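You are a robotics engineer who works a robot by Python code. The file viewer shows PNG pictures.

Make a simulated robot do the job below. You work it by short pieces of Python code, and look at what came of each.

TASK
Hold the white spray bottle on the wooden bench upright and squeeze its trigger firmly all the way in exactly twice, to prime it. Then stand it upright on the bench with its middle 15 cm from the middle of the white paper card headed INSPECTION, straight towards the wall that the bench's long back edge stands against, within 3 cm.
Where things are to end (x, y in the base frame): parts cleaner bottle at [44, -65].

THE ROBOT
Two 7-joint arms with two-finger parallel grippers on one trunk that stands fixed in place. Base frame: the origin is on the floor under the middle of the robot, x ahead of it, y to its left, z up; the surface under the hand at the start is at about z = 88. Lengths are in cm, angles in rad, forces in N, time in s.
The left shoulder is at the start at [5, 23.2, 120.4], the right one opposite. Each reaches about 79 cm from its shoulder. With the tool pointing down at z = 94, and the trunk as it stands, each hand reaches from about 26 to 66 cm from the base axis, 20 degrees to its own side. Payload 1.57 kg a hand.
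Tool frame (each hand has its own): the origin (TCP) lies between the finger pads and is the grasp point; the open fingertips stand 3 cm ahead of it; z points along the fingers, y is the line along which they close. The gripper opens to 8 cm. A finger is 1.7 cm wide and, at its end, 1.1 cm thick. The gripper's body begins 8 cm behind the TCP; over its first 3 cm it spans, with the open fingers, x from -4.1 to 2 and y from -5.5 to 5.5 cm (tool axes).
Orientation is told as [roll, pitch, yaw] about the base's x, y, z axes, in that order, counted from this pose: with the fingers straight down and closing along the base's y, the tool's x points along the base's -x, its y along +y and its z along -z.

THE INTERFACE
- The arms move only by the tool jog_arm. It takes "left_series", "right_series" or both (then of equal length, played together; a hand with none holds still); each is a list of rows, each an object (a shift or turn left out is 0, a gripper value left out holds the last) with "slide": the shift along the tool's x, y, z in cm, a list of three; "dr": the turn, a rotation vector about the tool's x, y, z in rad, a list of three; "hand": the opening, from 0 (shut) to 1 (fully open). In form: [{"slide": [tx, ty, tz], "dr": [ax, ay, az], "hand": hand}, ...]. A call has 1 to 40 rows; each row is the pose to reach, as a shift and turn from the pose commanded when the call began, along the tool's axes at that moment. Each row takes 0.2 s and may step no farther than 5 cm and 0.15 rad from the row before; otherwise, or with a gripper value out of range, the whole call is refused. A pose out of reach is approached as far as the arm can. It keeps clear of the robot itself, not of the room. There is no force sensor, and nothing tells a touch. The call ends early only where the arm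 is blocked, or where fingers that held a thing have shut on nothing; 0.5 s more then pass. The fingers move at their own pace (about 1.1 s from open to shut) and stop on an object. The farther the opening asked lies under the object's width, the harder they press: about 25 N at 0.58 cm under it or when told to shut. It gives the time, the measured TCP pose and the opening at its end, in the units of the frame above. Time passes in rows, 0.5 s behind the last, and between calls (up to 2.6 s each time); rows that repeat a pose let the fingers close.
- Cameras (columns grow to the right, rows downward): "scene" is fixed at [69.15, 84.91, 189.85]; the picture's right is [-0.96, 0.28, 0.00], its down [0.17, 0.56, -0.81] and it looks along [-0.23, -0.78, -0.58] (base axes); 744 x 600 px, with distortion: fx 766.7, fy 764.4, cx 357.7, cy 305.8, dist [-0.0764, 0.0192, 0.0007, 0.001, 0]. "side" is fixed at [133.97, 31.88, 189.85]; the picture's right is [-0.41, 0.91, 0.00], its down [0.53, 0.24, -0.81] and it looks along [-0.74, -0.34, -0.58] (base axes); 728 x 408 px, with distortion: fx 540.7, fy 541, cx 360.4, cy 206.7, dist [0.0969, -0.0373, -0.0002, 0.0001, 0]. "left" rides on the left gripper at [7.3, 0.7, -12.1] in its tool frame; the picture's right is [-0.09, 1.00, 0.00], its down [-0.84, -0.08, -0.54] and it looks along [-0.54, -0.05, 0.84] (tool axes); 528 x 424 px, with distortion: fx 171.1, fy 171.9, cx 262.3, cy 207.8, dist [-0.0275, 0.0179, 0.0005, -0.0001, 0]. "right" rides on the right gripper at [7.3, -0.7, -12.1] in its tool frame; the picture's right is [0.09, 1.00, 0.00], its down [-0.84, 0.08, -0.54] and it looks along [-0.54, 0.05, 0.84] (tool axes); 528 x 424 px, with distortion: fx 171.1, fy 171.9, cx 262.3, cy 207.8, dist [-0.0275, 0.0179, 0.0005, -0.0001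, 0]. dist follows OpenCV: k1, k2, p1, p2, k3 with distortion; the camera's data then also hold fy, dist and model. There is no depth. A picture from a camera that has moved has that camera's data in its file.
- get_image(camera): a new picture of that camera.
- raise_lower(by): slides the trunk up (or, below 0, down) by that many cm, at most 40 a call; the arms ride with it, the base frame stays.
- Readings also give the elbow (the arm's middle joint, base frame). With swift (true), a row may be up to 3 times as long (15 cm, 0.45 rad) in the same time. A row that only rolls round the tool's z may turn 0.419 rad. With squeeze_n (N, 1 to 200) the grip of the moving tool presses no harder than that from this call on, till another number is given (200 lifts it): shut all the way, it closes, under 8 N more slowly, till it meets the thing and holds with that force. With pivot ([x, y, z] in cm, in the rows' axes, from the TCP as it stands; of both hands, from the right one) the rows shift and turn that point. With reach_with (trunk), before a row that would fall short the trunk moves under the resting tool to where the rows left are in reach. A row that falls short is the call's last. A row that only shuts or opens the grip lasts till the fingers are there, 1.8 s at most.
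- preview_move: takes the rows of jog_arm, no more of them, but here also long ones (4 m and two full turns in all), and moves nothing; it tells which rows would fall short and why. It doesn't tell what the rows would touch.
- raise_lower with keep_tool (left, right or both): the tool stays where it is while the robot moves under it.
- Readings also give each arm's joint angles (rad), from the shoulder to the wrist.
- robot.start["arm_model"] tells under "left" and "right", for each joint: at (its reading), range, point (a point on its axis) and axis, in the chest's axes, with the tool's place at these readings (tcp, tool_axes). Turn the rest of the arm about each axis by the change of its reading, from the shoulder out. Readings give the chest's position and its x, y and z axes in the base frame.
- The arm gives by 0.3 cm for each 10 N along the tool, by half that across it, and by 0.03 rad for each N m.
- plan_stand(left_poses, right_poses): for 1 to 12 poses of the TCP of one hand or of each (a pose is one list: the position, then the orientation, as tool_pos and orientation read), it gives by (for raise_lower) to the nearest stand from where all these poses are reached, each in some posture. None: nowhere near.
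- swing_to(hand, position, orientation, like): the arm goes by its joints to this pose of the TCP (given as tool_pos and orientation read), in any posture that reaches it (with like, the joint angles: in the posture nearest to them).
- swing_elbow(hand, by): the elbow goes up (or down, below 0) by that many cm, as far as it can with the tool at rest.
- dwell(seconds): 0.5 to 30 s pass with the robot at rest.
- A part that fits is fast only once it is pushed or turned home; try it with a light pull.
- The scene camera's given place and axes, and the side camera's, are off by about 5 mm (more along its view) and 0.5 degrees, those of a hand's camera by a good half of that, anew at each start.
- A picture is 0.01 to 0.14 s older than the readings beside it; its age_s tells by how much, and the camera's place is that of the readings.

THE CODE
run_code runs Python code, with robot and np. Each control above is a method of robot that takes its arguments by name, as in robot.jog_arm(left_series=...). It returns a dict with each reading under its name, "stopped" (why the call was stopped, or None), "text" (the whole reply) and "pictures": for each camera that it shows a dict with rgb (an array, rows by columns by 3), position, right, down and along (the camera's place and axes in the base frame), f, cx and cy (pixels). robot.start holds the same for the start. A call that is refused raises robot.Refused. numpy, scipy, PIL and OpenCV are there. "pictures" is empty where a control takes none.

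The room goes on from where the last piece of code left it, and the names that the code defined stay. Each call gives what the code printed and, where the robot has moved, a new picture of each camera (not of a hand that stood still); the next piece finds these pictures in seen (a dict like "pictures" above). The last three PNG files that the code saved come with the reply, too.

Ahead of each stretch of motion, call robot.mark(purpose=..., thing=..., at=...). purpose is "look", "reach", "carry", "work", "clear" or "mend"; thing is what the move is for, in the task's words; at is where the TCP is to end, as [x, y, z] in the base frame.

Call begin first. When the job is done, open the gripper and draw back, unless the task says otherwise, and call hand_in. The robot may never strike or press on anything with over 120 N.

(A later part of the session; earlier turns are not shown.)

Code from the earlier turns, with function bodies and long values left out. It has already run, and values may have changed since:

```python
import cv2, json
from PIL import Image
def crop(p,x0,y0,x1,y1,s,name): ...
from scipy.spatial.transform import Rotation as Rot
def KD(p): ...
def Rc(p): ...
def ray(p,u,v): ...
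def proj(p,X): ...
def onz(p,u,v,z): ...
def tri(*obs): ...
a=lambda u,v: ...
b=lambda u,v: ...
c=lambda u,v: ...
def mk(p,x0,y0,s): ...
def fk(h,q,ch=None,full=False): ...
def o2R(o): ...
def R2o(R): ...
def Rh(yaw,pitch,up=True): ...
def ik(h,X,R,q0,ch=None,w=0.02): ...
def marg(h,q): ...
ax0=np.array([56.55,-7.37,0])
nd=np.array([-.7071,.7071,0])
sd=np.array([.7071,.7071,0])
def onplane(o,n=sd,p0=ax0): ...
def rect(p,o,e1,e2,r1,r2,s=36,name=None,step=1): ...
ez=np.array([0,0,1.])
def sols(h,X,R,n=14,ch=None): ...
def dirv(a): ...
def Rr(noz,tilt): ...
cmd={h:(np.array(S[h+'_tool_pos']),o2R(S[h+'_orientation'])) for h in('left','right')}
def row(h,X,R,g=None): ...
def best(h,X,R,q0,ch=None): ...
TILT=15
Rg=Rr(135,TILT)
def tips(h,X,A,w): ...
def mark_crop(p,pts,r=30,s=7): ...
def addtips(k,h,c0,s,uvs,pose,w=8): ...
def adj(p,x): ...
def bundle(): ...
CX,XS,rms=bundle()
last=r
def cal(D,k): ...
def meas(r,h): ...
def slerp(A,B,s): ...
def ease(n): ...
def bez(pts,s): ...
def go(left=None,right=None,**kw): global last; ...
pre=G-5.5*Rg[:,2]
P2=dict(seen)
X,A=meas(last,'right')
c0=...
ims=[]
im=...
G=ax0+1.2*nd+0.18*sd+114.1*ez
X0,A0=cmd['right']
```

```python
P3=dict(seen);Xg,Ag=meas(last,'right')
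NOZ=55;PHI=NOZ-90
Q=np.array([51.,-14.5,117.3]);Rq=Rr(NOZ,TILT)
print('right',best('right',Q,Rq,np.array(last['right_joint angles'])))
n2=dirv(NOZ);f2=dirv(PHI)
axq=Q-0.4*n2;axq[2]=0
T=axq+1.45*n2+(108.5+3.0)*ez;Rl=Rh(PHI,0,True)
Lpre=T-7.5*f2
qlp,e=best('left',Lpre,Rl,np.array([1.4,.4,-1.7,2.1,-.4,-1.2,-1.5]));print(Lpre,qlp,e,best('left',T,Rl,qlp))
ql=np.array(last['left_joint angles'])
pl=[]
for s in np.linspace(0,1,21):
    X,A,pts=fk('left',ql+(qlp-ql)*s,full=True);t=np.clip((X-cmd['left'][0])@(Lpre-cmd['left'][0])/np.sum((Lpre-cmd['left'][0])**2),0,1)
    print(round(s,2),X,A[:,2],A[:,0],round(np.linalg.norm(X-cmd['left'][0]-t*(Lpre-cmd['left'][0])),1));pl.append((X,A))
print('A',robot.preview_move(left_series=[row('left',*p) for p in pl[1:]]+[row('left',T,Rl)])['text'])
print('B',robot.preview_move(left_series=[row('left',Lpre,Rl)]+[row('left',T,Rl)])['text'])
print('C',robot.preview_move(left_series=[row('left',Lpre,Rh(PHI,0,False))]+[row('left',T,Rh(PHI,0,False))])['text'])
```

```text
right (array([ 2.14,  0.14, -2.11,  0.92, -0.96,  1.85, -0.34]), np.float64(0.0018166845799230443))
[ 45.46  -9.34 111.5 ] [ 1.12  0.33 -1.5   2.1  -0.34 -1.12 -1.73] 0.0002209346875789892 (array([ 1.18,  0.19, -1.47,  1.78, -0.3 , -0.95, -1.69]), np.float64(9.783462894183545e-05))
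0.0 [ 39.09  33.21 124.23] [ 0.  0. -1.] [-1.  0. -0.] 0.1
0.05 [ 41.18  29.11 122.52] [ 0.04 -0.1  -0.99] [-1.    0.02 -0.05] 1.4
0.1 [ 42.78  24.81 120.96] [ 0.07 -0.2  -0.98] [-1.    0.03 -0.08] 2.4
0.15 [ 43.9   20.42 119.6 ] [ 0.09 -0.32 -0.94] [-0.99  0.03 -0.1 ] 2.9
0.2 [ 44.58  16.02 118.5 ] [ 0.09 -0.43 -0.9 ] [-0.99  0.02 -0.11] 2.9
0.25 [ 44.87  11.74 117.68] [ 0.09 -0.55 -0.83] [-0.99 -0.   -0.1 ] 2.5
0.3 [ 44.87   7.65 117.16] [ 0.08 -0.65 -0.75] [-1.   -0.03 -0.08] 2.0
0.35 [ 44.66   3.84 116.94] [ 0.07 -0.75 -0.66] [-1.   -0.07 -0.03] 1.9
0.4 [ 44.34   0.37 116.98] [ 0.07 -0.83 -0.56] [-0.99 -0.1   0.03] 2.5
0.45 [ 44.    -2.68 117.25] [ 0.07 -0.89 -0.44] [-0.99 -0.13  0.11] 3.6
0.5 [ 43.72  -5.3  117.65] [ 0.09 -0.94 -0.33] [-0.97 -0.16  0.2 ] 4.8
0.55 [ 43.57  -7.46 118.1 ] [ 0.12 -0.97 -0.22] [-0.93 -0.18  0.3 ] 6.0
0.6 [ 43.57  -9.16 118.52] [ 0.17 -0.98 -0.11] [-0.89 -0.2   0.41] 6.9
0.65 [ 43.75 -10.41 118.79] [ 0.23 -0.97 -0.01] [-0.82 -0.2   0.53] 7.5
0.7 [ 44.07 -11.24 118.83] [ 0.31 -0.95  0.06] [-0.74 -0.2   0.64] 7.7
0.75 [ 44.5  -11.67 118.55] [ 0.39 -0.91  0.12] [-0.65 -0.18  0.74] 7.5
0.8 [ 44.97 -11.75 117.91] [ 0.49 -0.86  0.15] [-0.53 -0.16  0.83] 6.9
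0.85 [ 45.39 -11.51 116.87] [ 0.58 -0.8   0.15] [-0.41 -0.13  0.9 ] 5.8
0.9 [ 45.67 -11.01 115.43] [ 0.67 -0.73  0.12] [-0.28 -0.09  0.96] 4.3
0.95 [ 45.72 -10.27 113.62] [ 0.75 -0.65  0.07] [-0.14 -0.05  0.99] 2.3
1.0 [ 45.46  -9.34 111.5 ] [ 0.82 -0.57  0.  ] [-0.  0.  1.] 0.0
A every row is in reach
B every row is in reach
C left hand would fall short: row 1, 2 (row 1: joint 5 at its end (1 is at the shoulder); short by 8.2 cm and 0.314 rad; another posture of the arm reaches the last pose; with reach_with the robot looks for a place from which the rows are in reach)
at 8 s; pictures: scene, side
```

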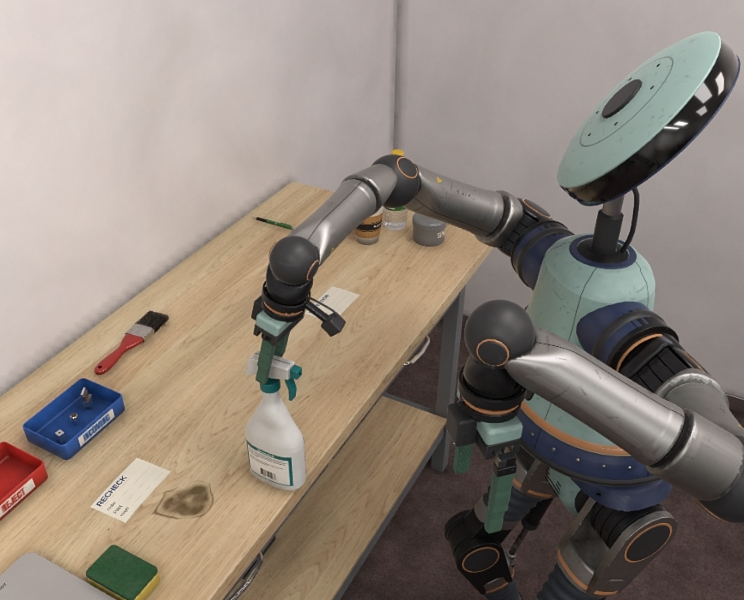

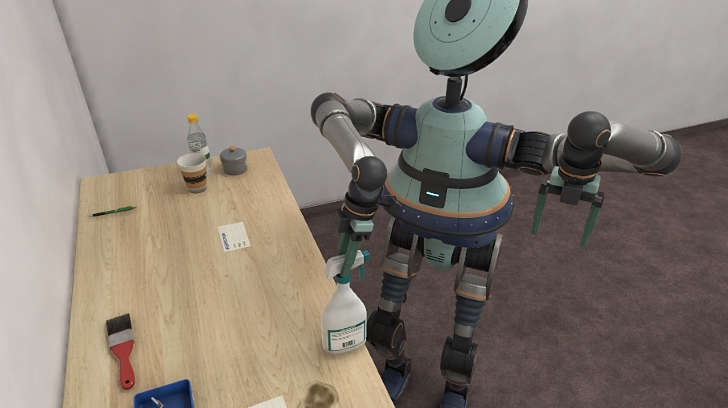

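```python
XL0,AL0=cmd['left'];print(Rot.from_matrix(AL0.T@Rl).magnitude())
N=24
def trap(n,a=3):
    w=np.ones(n);rmp=np.arange(1,a+1)/(a+1);w[:a]=rmp;w[-a:]=rmp[::-1];return np.cumsum(w)/w.sum()
Lpre=T-7.0*f2
sp=trap(N,4);sr=np.r_[trap(N-2,2),1,1]
LP=[(bez([XL0,[42,18,118],Lpre-7*f2+4*n2,Lpre],s),slerp(AL0,Rl,t),1.0) for s,t in zip(sp,sr)]
RP=[]
zz=np.r_[ease(5),np.ones(N-5)];ss=np.r_[0,0,trap(16,4),np.ones(N-18)]
for zf,s in zip(zz,ss):
    X=G+(Q-G)*s;X[2]=G[2]+(Q[2]-G[2])*zf;RP.append((X,Rr(135+(NOZ-135)*s,TILT),0.0))
def steps(h,pl):
    p=[cmd[h]]+pl;return max(np.linalg.norm(u[0]-v[0]) for u,v in zip(p,p[1:])),max(Rot.from_matrix(u[1].T@v[1]).magnitude() for u,v in zip(p,p[1:]))
print(steps('left',LP),steps('right',RP))
def handsph(X,A,w):
    L=[([0,sg*(w/2+.6),z],1.) for sg in(-1,1) for z in(2,0,-2,-4,-6)]+[([-1,y,-10],3.3) for y in(-3,0,3)]+[([0,0,-15],4.5),([0,0,-21],4.5),([7.5,0,-13],3)]
    return [(X+A@np.array(p),r) for p,r in L]
bs=[(Ag.T@(ax0+(0.87+u)*nd+z*ez-Xg),r) for u,z,r in[(0,109.3,1.9),(4.3,109,1),(4.5,113.5,1.6),(0,113,1.8),(-3,112.5,1.6),(0,104,3),(0,98,5.5),(0,92,5.5)]]
for l,r_ in zip(LP,RP):
    hs=handsph(l[0],l[1],8)
    print(l[0],round(min(np.linalg.norm(p-q)-a_-b_ for p,a_ in hs for q,b_ in handsph(r_[0],r_[1],2.4)),1),round(min(np.linalg.norm(p-r_[0]-r_[1]@q)-a_-b_ for p,a_ in hs for q,b_ in bs),1))
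print(robot.preview_move(left_series=[row('left',*p) for p in LP]+[row('left',T,Rl)],right_series=[row('right',*p) for p in RP+RP[-1:]])['text'])
```

```text
2.713058934783485
(np.float64(2.6609094811853953), 0.13565294673917455) (np.float64(0.8090296521552905), 0.11635528346628997)
[ 39.23  32.74 123.96] 24.5 32.8
[ 39.4   31.82 123.59] 23.6 31.5
[ 39.64  30.41 123.03] 22.2 29.8
[ 39.94  28.5  122.29] 20.4 27.7
[ 40.29  26.07 121.38] 18.3 25.3
[ 40.61  23.61 120.47] 16.4 23.1
[ 40.92  21.12 119.57] 14.7 21.1
[ 41.21  18.62 118.7 ] 13.4 19.3
[ 41.49  16.13 117.85] 12.4 17.5
[ 41.76  13.66 117.04] 11.8 15.9
[ 42.02  11.22 116.26] 11.5 14.4
[ 42.29   8.82 115.52] 11.5 13.2
[ 42.56   6.49 114.82] 11.7 12.0
[ 42.84   4.22 114.18] 12.1 11.1
[ 43.13   2.04 113.59] 12.4 10.2
[ 43.44  -0.03 113.07] 11.6 9.3
[ 43.77  -1.99 112.61] 10.3 8.4
[ 44.12  -3.83 112.23] 8.4 7.5
[ 44.51  -5.52 111.92] 6.8 6.0
[ 44.92  -7.06 111.69] 5.4 4.7
[ 45.28  -8.18 111.57] 4.5 3.9
[ 45.57  -8.93 111.52] 4.0 3.3
[ 45.77  -9.4  111.5 ] 3.9 3.1
[ 45.87  -9.62 111.5 ] 3.9 3.0
every row is in reach
at 8 s; pictures: scene, side
```

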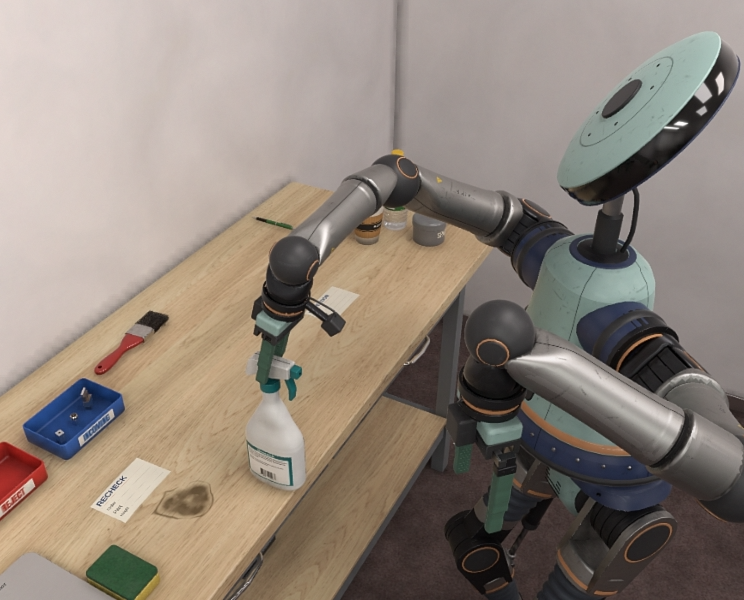

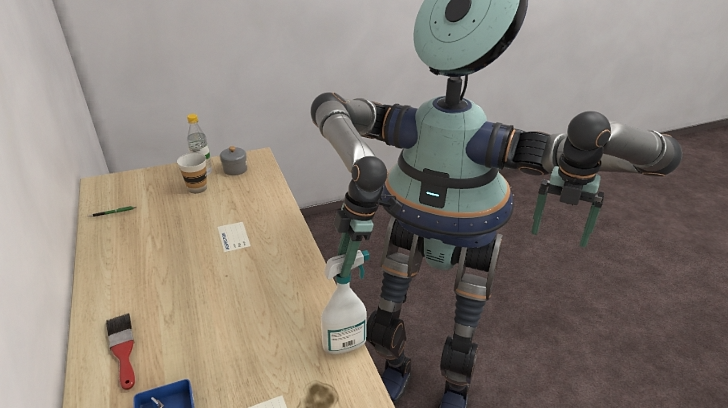

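```python
robot.mark(purpose='carry',thing='white spray bottle',at=Q.tolist())
go(left=LP,right=RP);
```

```text
t 13.5 stopped None chest [0.07, -0.02, 120.47]
left [ 45.95  -9.76 111.44] err [ 0.08 -0.14 -0.06] [0.2  0.19 0.36] w 7.96 [1.751, 0.19, -2.058, 2.082, -0.209, -1.29, -1.073]
right [ 51.04 -14.44 117.38] err [0.04 0.06 0.08] [0.02 0.05 0.08] w 2.39 [2.182, 0.119, -2.21, 0.93, -0.864, 1.81, -0.368]
at 14 s; pictures: scene, right, left, side
```

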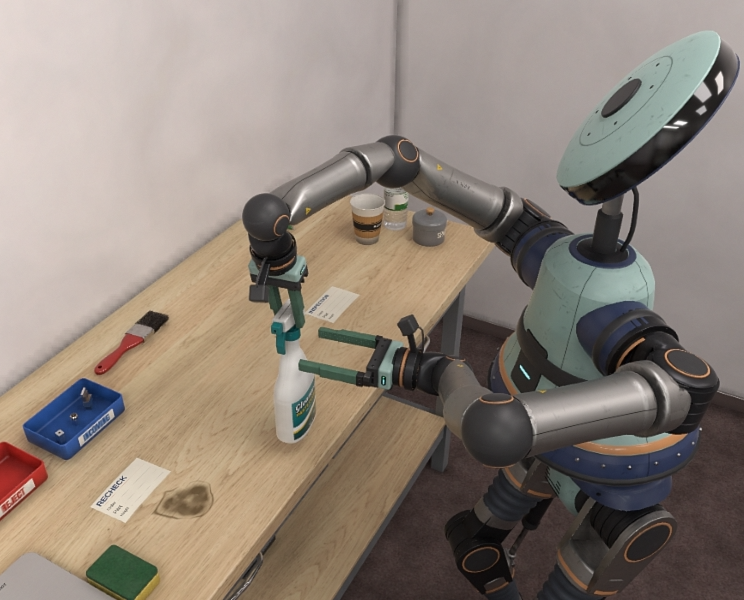

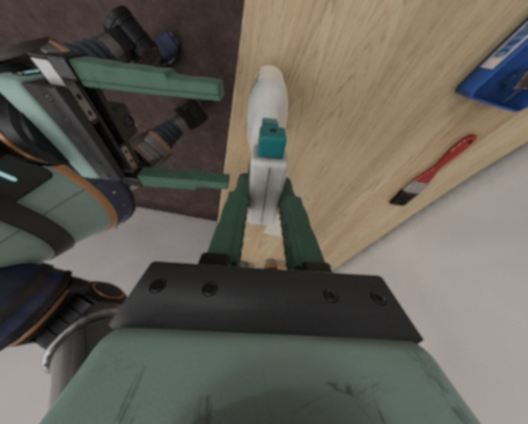

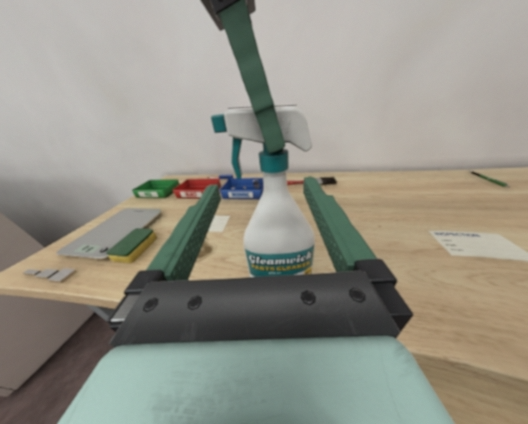

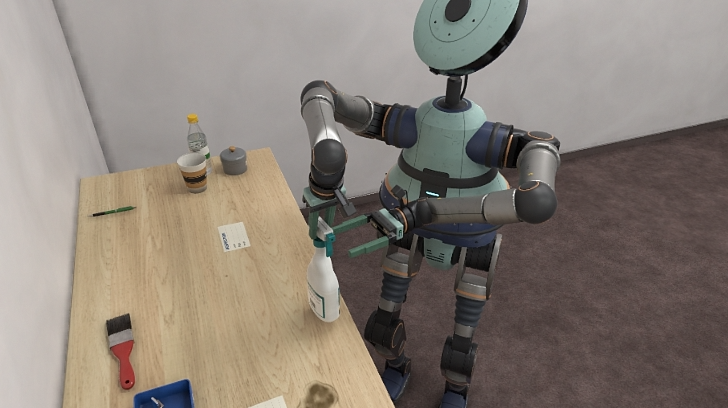

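```python
P4=dict(seen);XL,AL=meas(last,'left');XR,AR=meas(last,'right')
print('left in bottle frame',(XL-axq)@n2,(XL-axq)@f2,XL[2],' right',(XR-axq)@n2,(XR-axq)@f2,XR[2])
tp=XL+3*AL[:,2];print('tips',(tp-axq)@n2,(tp-axq)@f2,tp[2])
pL=cal(P4,'left')
rect(pL,axq,n2,ez,(-6,8),(107,120),s=70,name='a.png')
rect(pL,axq+((tp-axq)@f2)*f2,n2,ez,(-6,8),(107,116),s=70,name='b.png')
rect(pL,axq-2.35*f2,n2,ez,(-6,8),(111,120),s=70,name='c.png');
print('right tip', (XR+3*AR[:,2]-axq)@n2,(XR+3*AR[:,2])[2])
for k in('tip','col','noz','sf','sr'):
    Y=XR+AR@Ag.T@(XS[k]-Xg);print(k,(Y-axq)@n2,(Y-axq)@f2,Y[2])
```

```text
left in bottle frame 1.3862196863570384 -6.855470131963367 111.44  right 0.4720921801113796 -0.0016485044095059212 117.38
tips 1.4050437318695375 -3.8555623757490936 111.42588938286299
right tip -0.30494979263579614 114.48237979502812
tip 4.08724215575259 0.2858695444667422 111.10918192587049
col 0.019068576646379194 0.11227580938742891 112.48440133507017
noz 5.806740799818218 -0.07529345954211898 116.9103820332676
sf 4.059997237046963 -0.011831836171414568 118.20291093766775
sr -2.437167455865929 -0.03283882654262511 117.73633823826198
at 14 s; pictures: a.png, b.png, c.png
```

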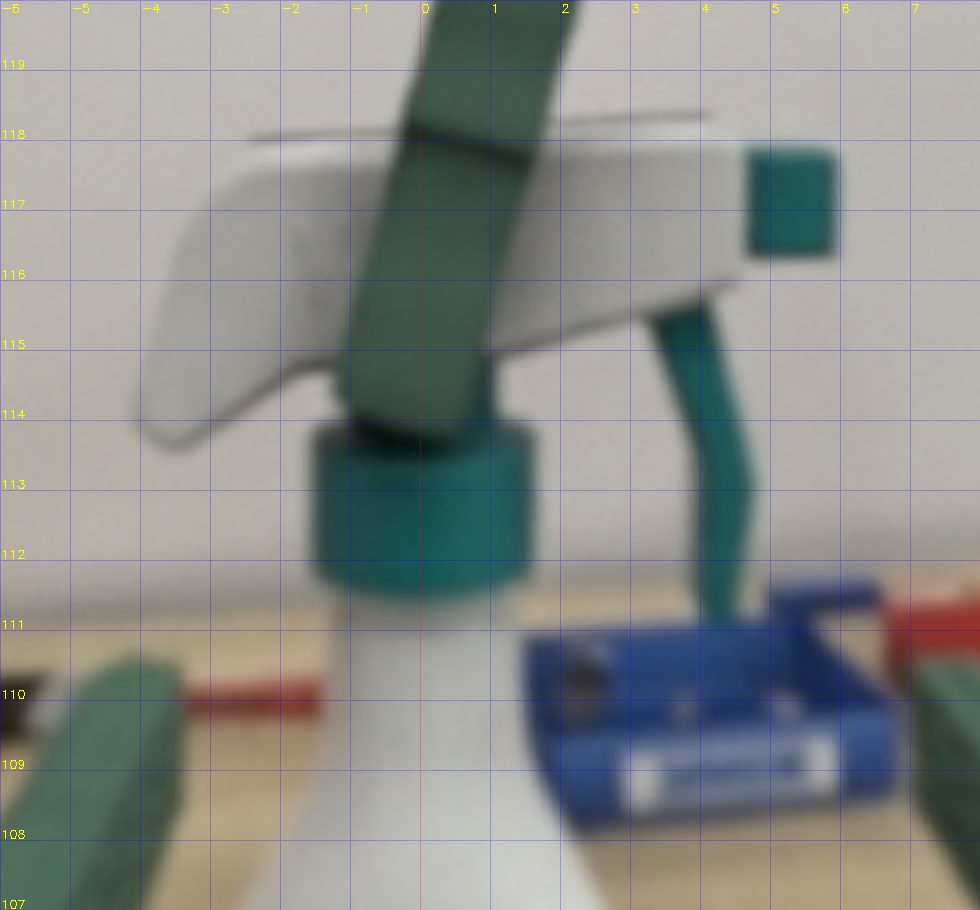

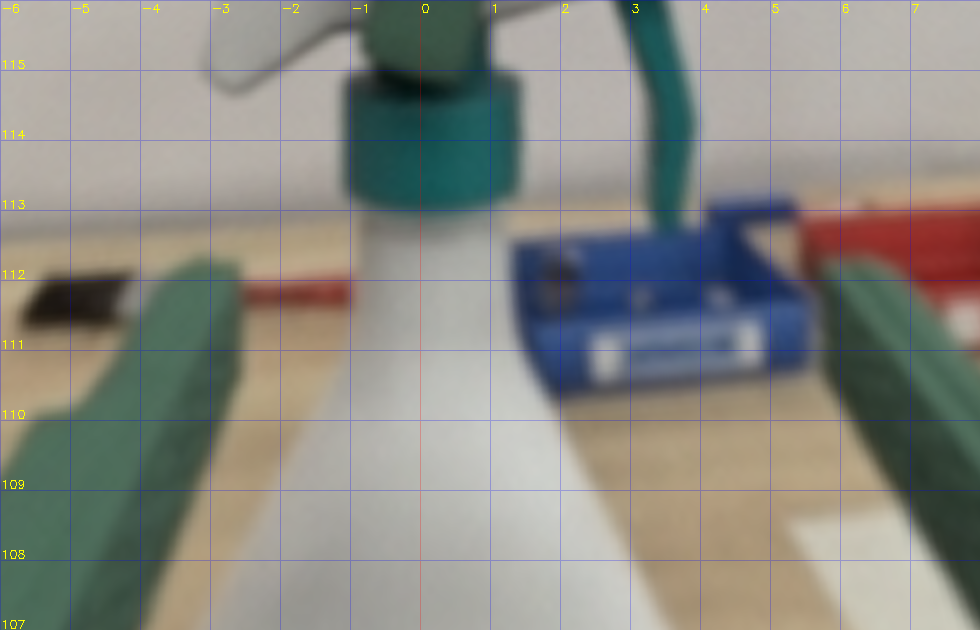

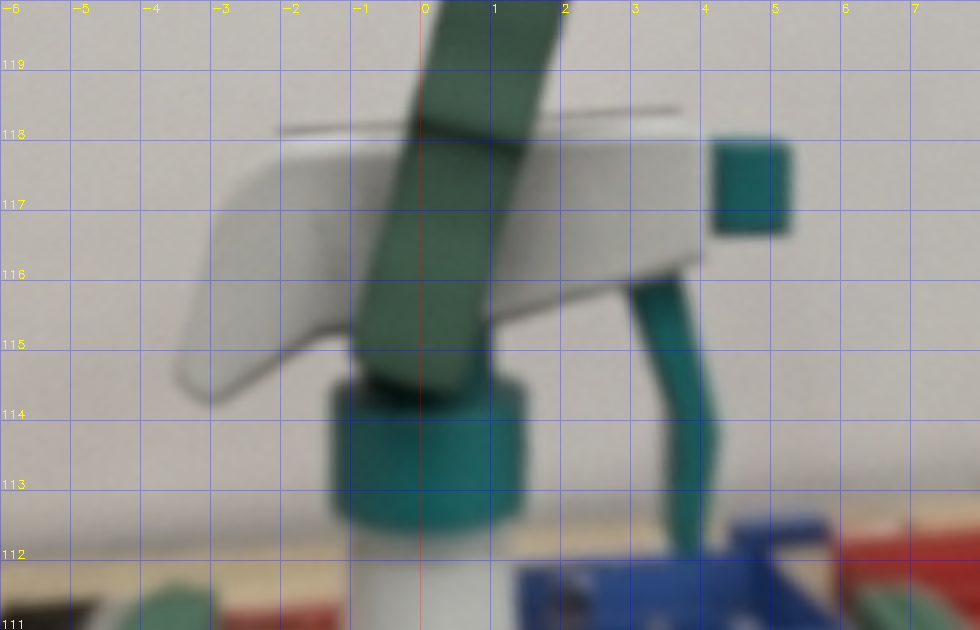

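```python
def TL(n,f=-0.9,z=111.7): return axq+n*n2+f*f2+z*ez
T=TL(1.48)
robot.mark(purpose='reach',thing='trigger of the spray bottle',at=T.tolist())
X0,_=cmd['left']
go(left=[(X0+(T-X0)*s,Rl,1.0) for s in ease(5)]);
P5={k:robot.get_image(camera=k)['pictures'][k] for k in('left','right')}
XL,AL=meas(last,'left');XR,AR=meas(last,'right')
print('left in bottle frame',(XL-axq)@n2,(XL-axq)@f2,XL[2],' right',(XR-axq)@n2,(XR-axq)@f2,XR[2])
rect(cal(P5,'left'),axq,n2,ez,(-6,8),(107,120),s=70,name='a.png');
```

```text
t 15.1 stopped None chest [0.07, -0.02, 120.52]
left [ 50.91 -13.2  111.74] err [ 0.03 -0.1   0.04] [0.18 0.21 0.19] w 7.96 [1.742, 0.098, -2.033, 1.826, -0.178, -1.122, -1.047]
right [ 51.03 -14.45 117.4 ] err [0.03 0.05 0.1 ] [ 0.02  0.05 -0.03] w 2.39 [2.182, 0.12, -2.21, 0.93, -0.864, 1.808, -0.367]
left in bottle frame 1.4132757783040921 -0.8193730512423741 111.74  right 0.45816489530498056 -0.004104260488883872 117.4
at 15 s; pictures: scene, left, side, a.png
```

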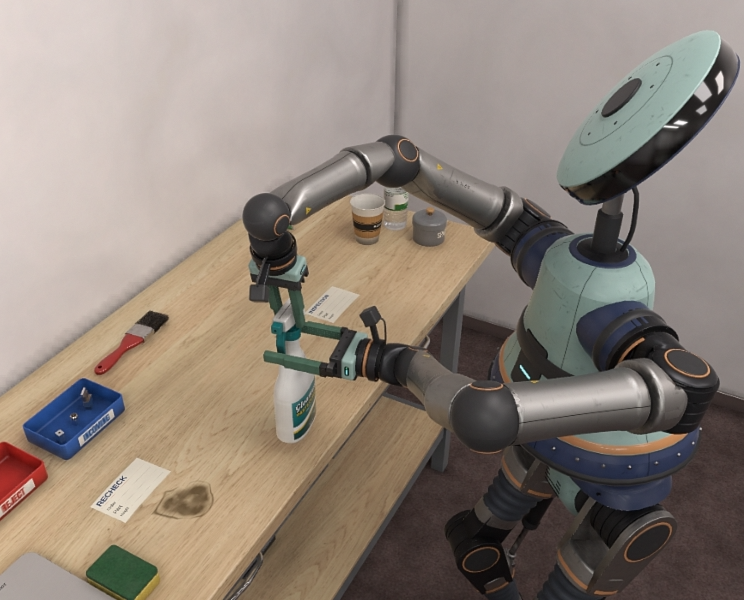

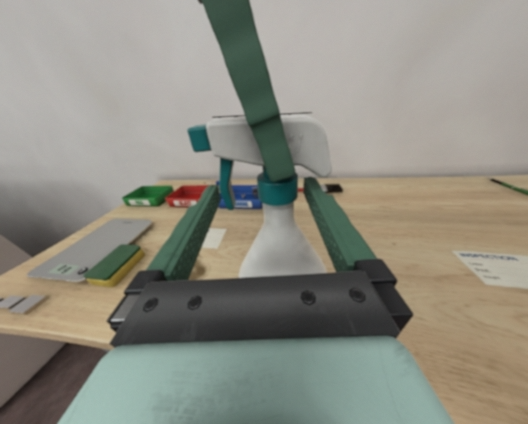

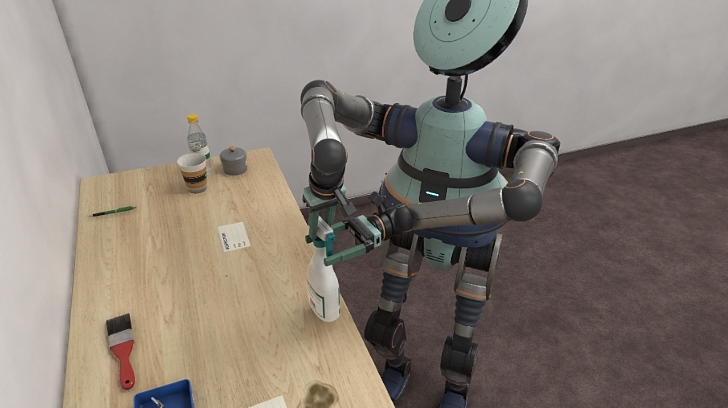

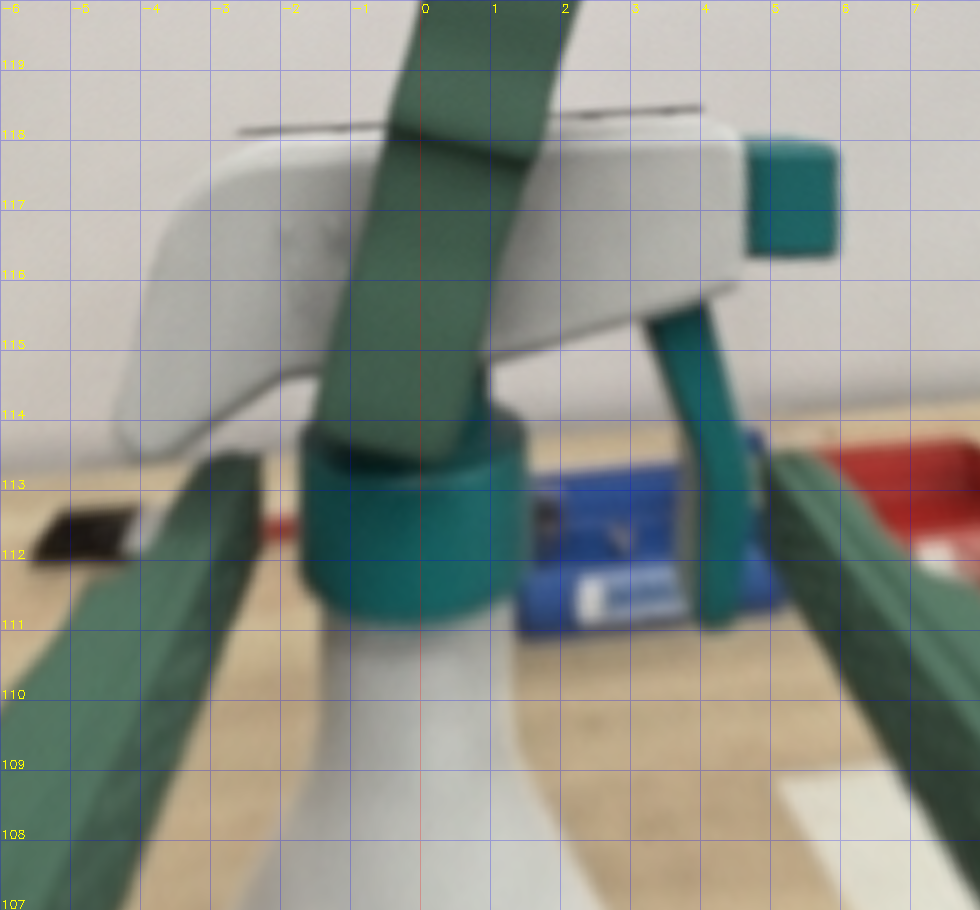

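```python
robot.mark(purpose='work',thing='trigger of the spray bottle',at=TL(0.72).tolist())
go(left=[(TL(1.48),Rl,6.6/8),(TL(1.12),Rl,5.3/8),(TL(0.72),Rl,0.0),(TL(0.72),Rl,0.0)]);
P6={k:robot.get_image(camera=k)['pictures'][k] for k in('left','right')}
XL,AL=meas(last,'left');XR,AR=meas(last,'right')
print('left in bottle frame',(XL-axq)@n2,(XL-axq)@f2,XL[2],' right',(XR-axq)@n2,(XR-axq)@f2,XR[2])
rect(cal(P6,'left'),axq,n2,ez,(-6,8),(107,120),s=70,name='a.png');
```

```text
t 16.7 stopped None chest [0.07, -0.01, 120.52]
left [ 50.53 -13.73 111.61] err [ 0.08 -0.01 -0.09] [-0.31  0.12  0.26] w 4.97 [1.73, 0.084, -2.028, 1.82, -0.185, -1.136, -1.044]
right [ 51.04 -14.44 117.38] err [0.04 0.06 0.08] [ 0.35 -0.18  0.2 ] w 2.39 [2.185, 0.126, -2.208, 0.941, -0.864, 1.799, -0.365]
left in bottle frame 0.7611661490175307 -0.8266553168061322 111.61  right 0.4720921801113796 -0.0016485044095059212 117.38
at 17 s; pictures: scene, left, side, a.png
```

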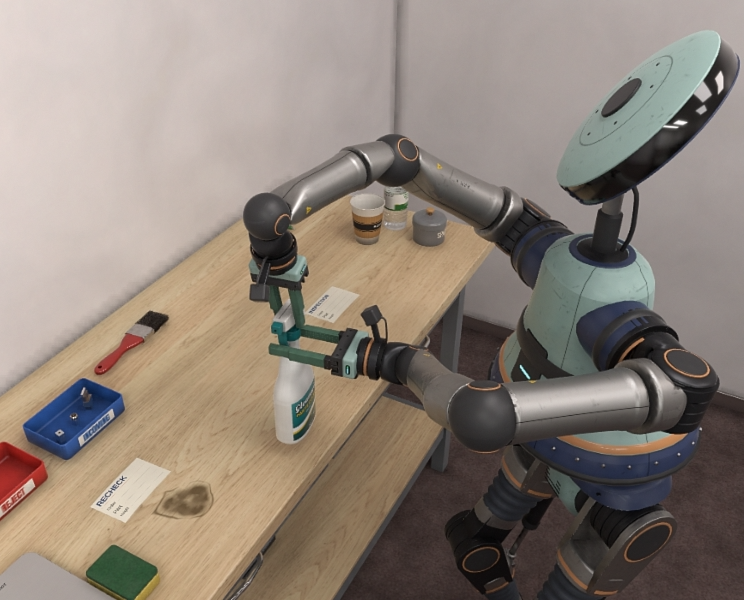

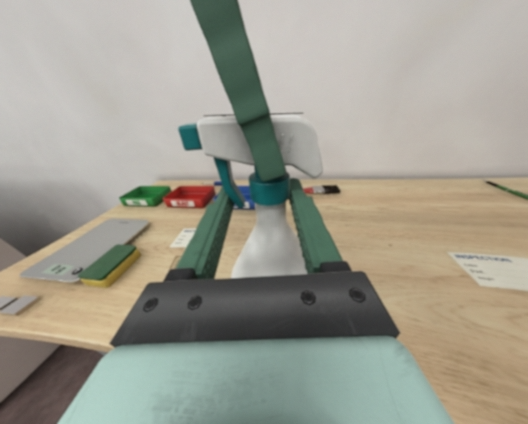

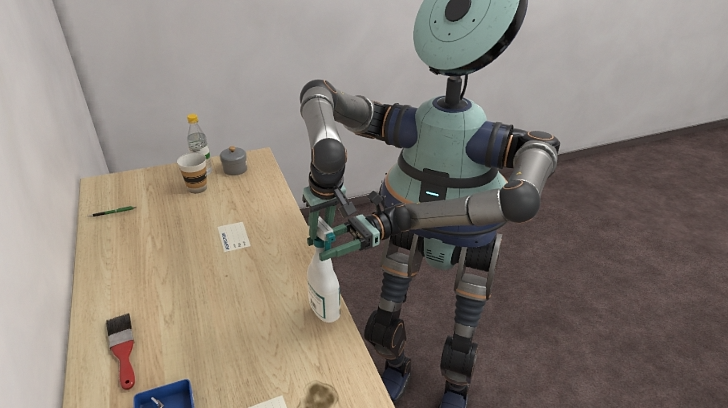

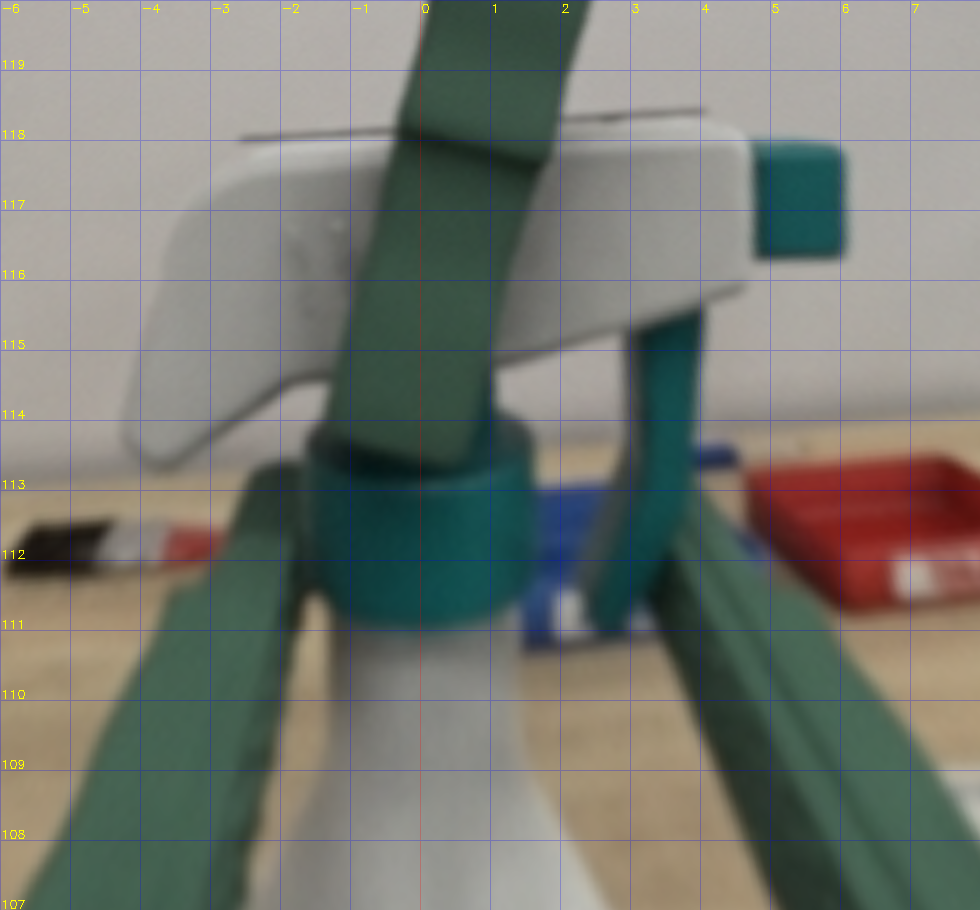

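```python
r=robot.get_image(camera='left');print(r['text']);P7=r['pictures']
def trigimg(D): return rect(cal(D,'left'),axq-0.6*f2,n2,ez,(0.5,6.5),(110,118.5),s=90)
Image.fromarray(np.hstack([trigimg(D) for D in(P5,P6,P7)])).save('a.png')
```

```text
taken
at 17 s; pictures: a.png
```

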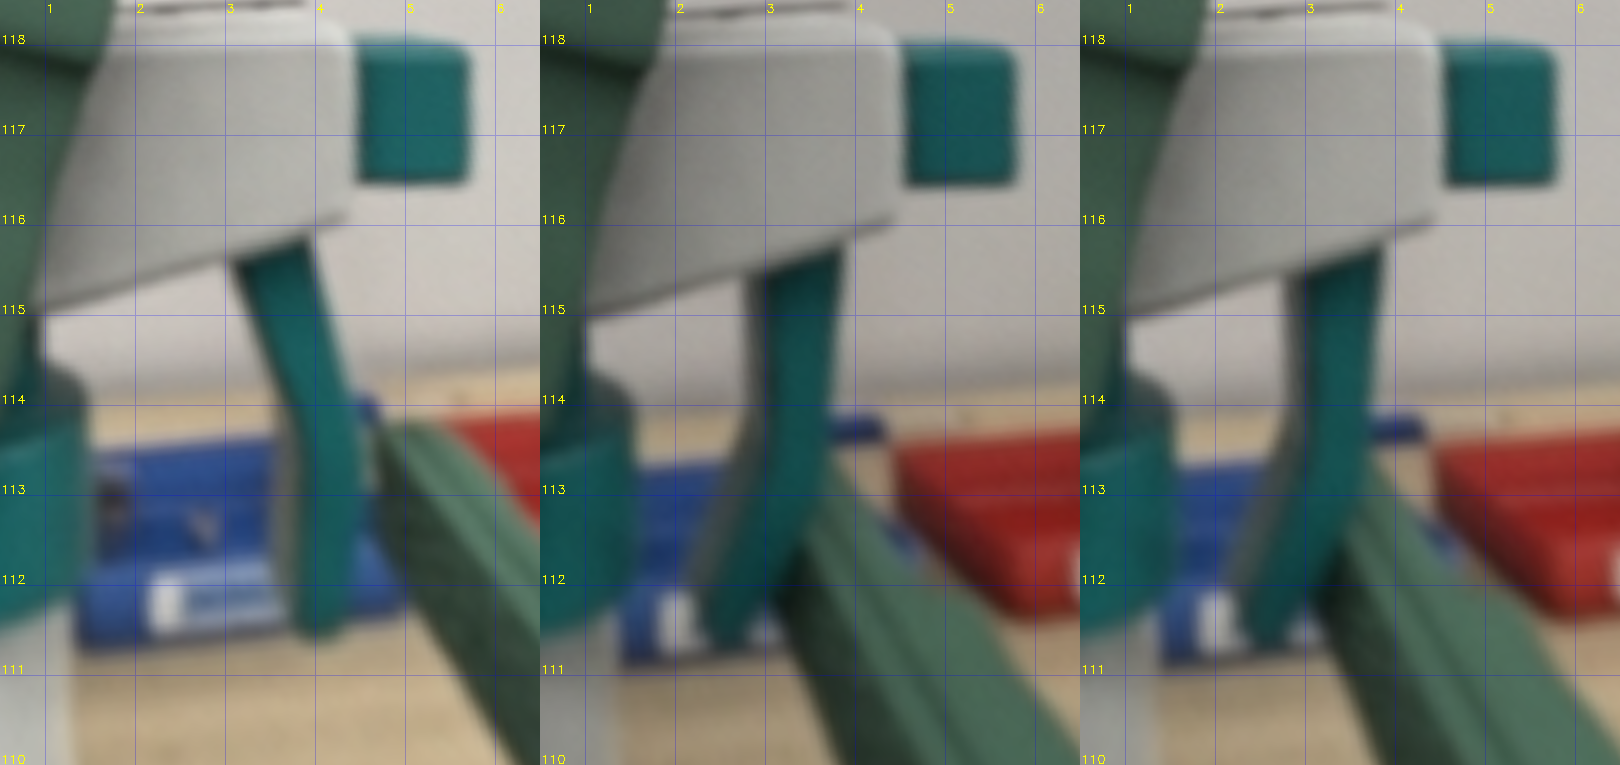

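```python
robot.mark(purpose='work',thing='trigger of the spray bottle',at=TL(0.72).tolist())
go(left=[(TL(0.72),Rl,0.0)],squeeze_n=17);
P8=robot.get_image(camera='left')['pictures']
Image.fromarray(np.hstack([trigimg(D) for D in(P7,P8)])).save('a.png')
```

```text
t 17.3 stopped None chest [0.07, -0.02, 120.52]
left [ 50.5  -13.75 111.63] err [ 0.05 -0.03 -0.07] [-0.3   0.33  0.14] w 4.98 [1.731, 0.084, -2.026, 1.822, -0.178, -1.134, -1.045]
right [ 51.02 -14.46 117.4 ] err [0.02 0.04 0.1 ] [0.48 0.   0.08] w 2.39 [2.183, 0.126, -2.208, 0.937, -0.862, 1.803, -0.367]
at 17 s; pictures: scene, left, side, a.png
```

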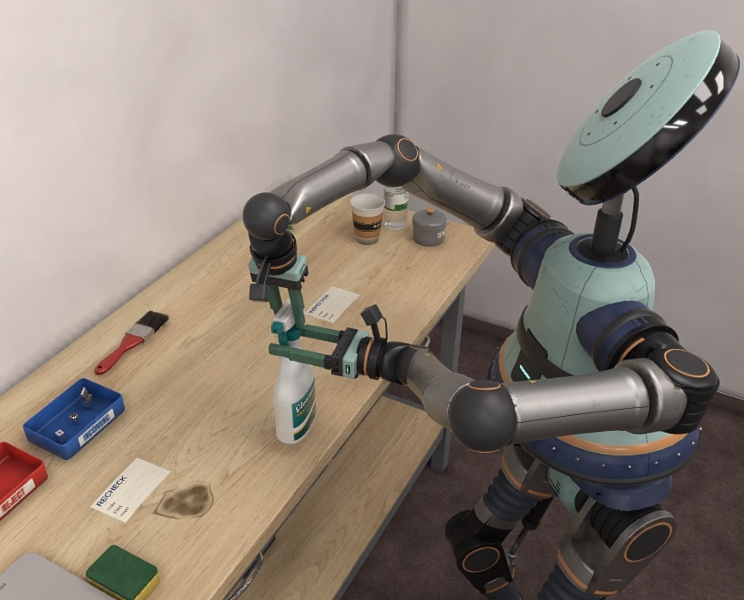

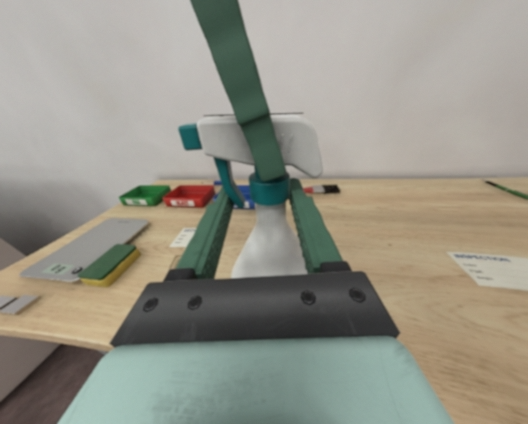

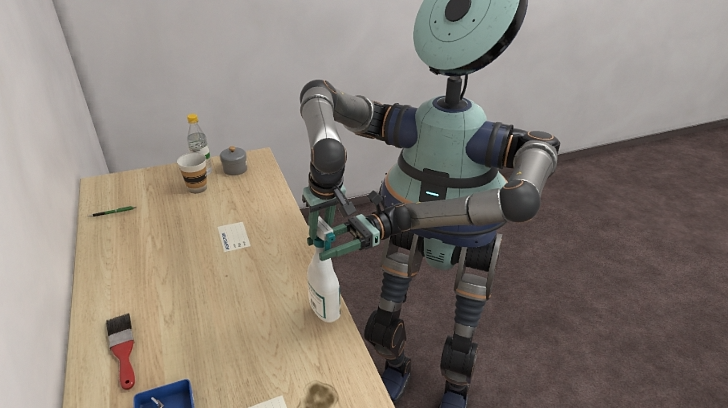

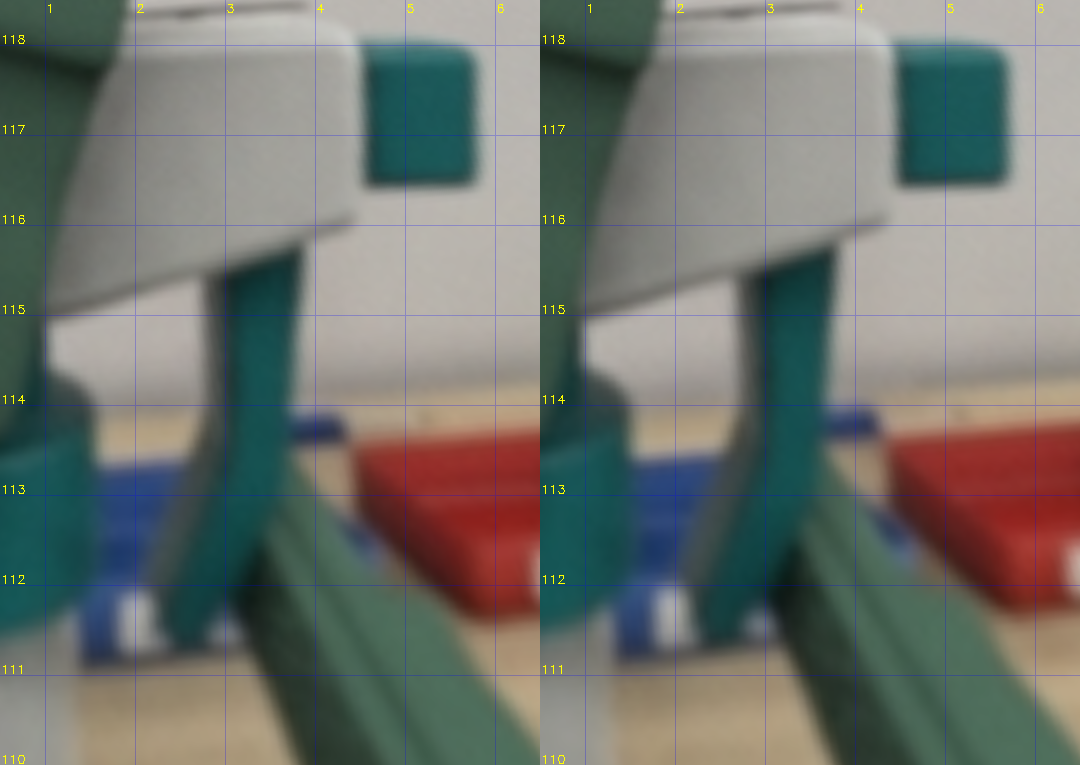

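```python
Z2=111.5
robot.mark(purpose='work',thing='trigger of the spray bottle',at=TL(1.45,z=Z2).tolist())
go(left=[(TL(1.0),Rl,5.7/8),(TL(1.35),Rl,6.6/8),(TL(1.45,z=Z2),Rl,7.3/8)],squeeze_n=200);
P9=robot.get_image(camera='left')['pictures']
Image.fromarray(np.hstack([trigimg(D) for D in(P5,P9)])).save('a.png')
```

```text
t 18.4 stopped None chest [0.07, -0.02, 120.52]
left [ 50.83 -13.25 111.38] err [-0.04 -0.13 -0.12] [ 0.04 -0.01  0.07] w 7.24 [1.73, 0.101, -2.037, 1.822, -0.199, -1.121, -1.044]
right [ 51.06 -14.44 117.38] err [0.06 0.06 0.08] [-0.18  0.26  0.01] w 2.39 [2.178, 0.115, -2.211, 0.923, -0.866, 1.813, -0.37]
at 18 s; pictures: scene, left, side, a.png
```

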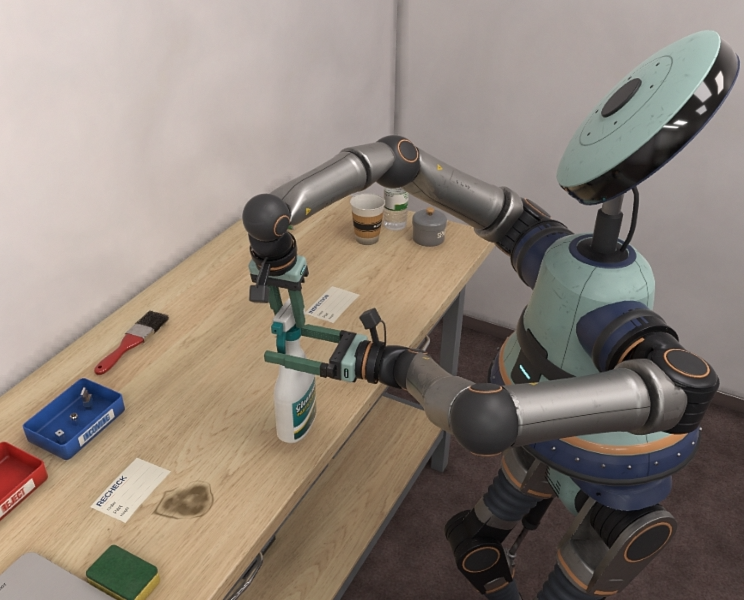

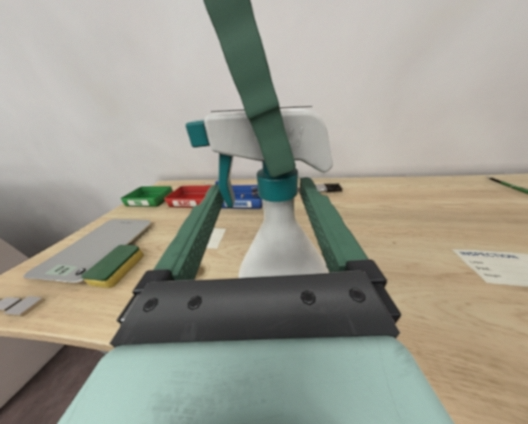

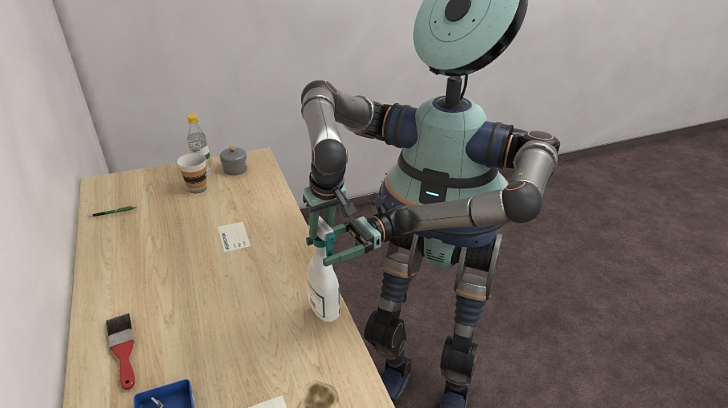

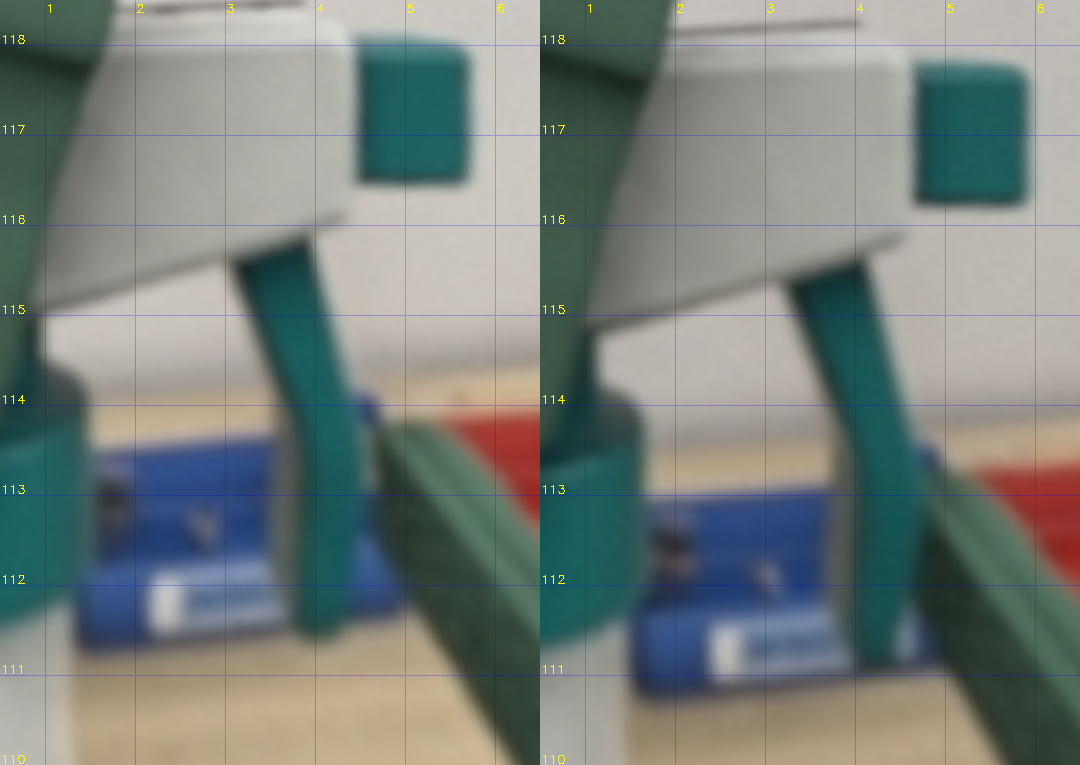

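```python
robot.mark(purpose='work',thing='trigger of the spray bottle',at=TL(0.72,z=Z2).tolist())
go(left=[(TL(1.45,z=Z2),Rl,6.5/8),(TL(1.12,z=Z2),Rl,5.3/8),(TL(0.72,z=Z2),Rl,0.0),(TL(0.72,z=Z2),Rl,0.0)]);
P10={k:robot.get_image(camera=k)['pictures'][k] for k in('left','right')}
Image.fromarray(np.hstack([trigimg(D) for D in(P7,P10)])).save('a.png')
rect(cal(P10,'left'),axq,n2,ez,(-6,8),(107,120),s=70,name='b.png');
Image.fromarray(cv2.resize(np.hstack([D['right']['rgb'][55:235,235:305] for D in(P3,P5,P6,P10)]),None,fx=5,fy=5,interpolation=cv2.INTER_CUBIC)).save('c.png')
```

```text
t 19.8 stopped None chest [0.07, -0.02, 120.52]
left [ 50.62 -13.65 111.3 ] err [ 0.17  0.07 -0.2 ] [-0.16  0.01 -0.2 ] w 4.87 [1.723, 0.087, -2.03, 1.819, -0.197, -1.131, -1.045]
right [ 51.08 -14.41 117.37] err [0.08 0.09 0.07] [ 0.11 -0.22  0.12] w 2.39 [2.183, 0.122, -2.21, 0.937, -0.866, 1.799, -0.365]
at 20 s; pictures: scene, left, side, a.png, b.png, c.png
```

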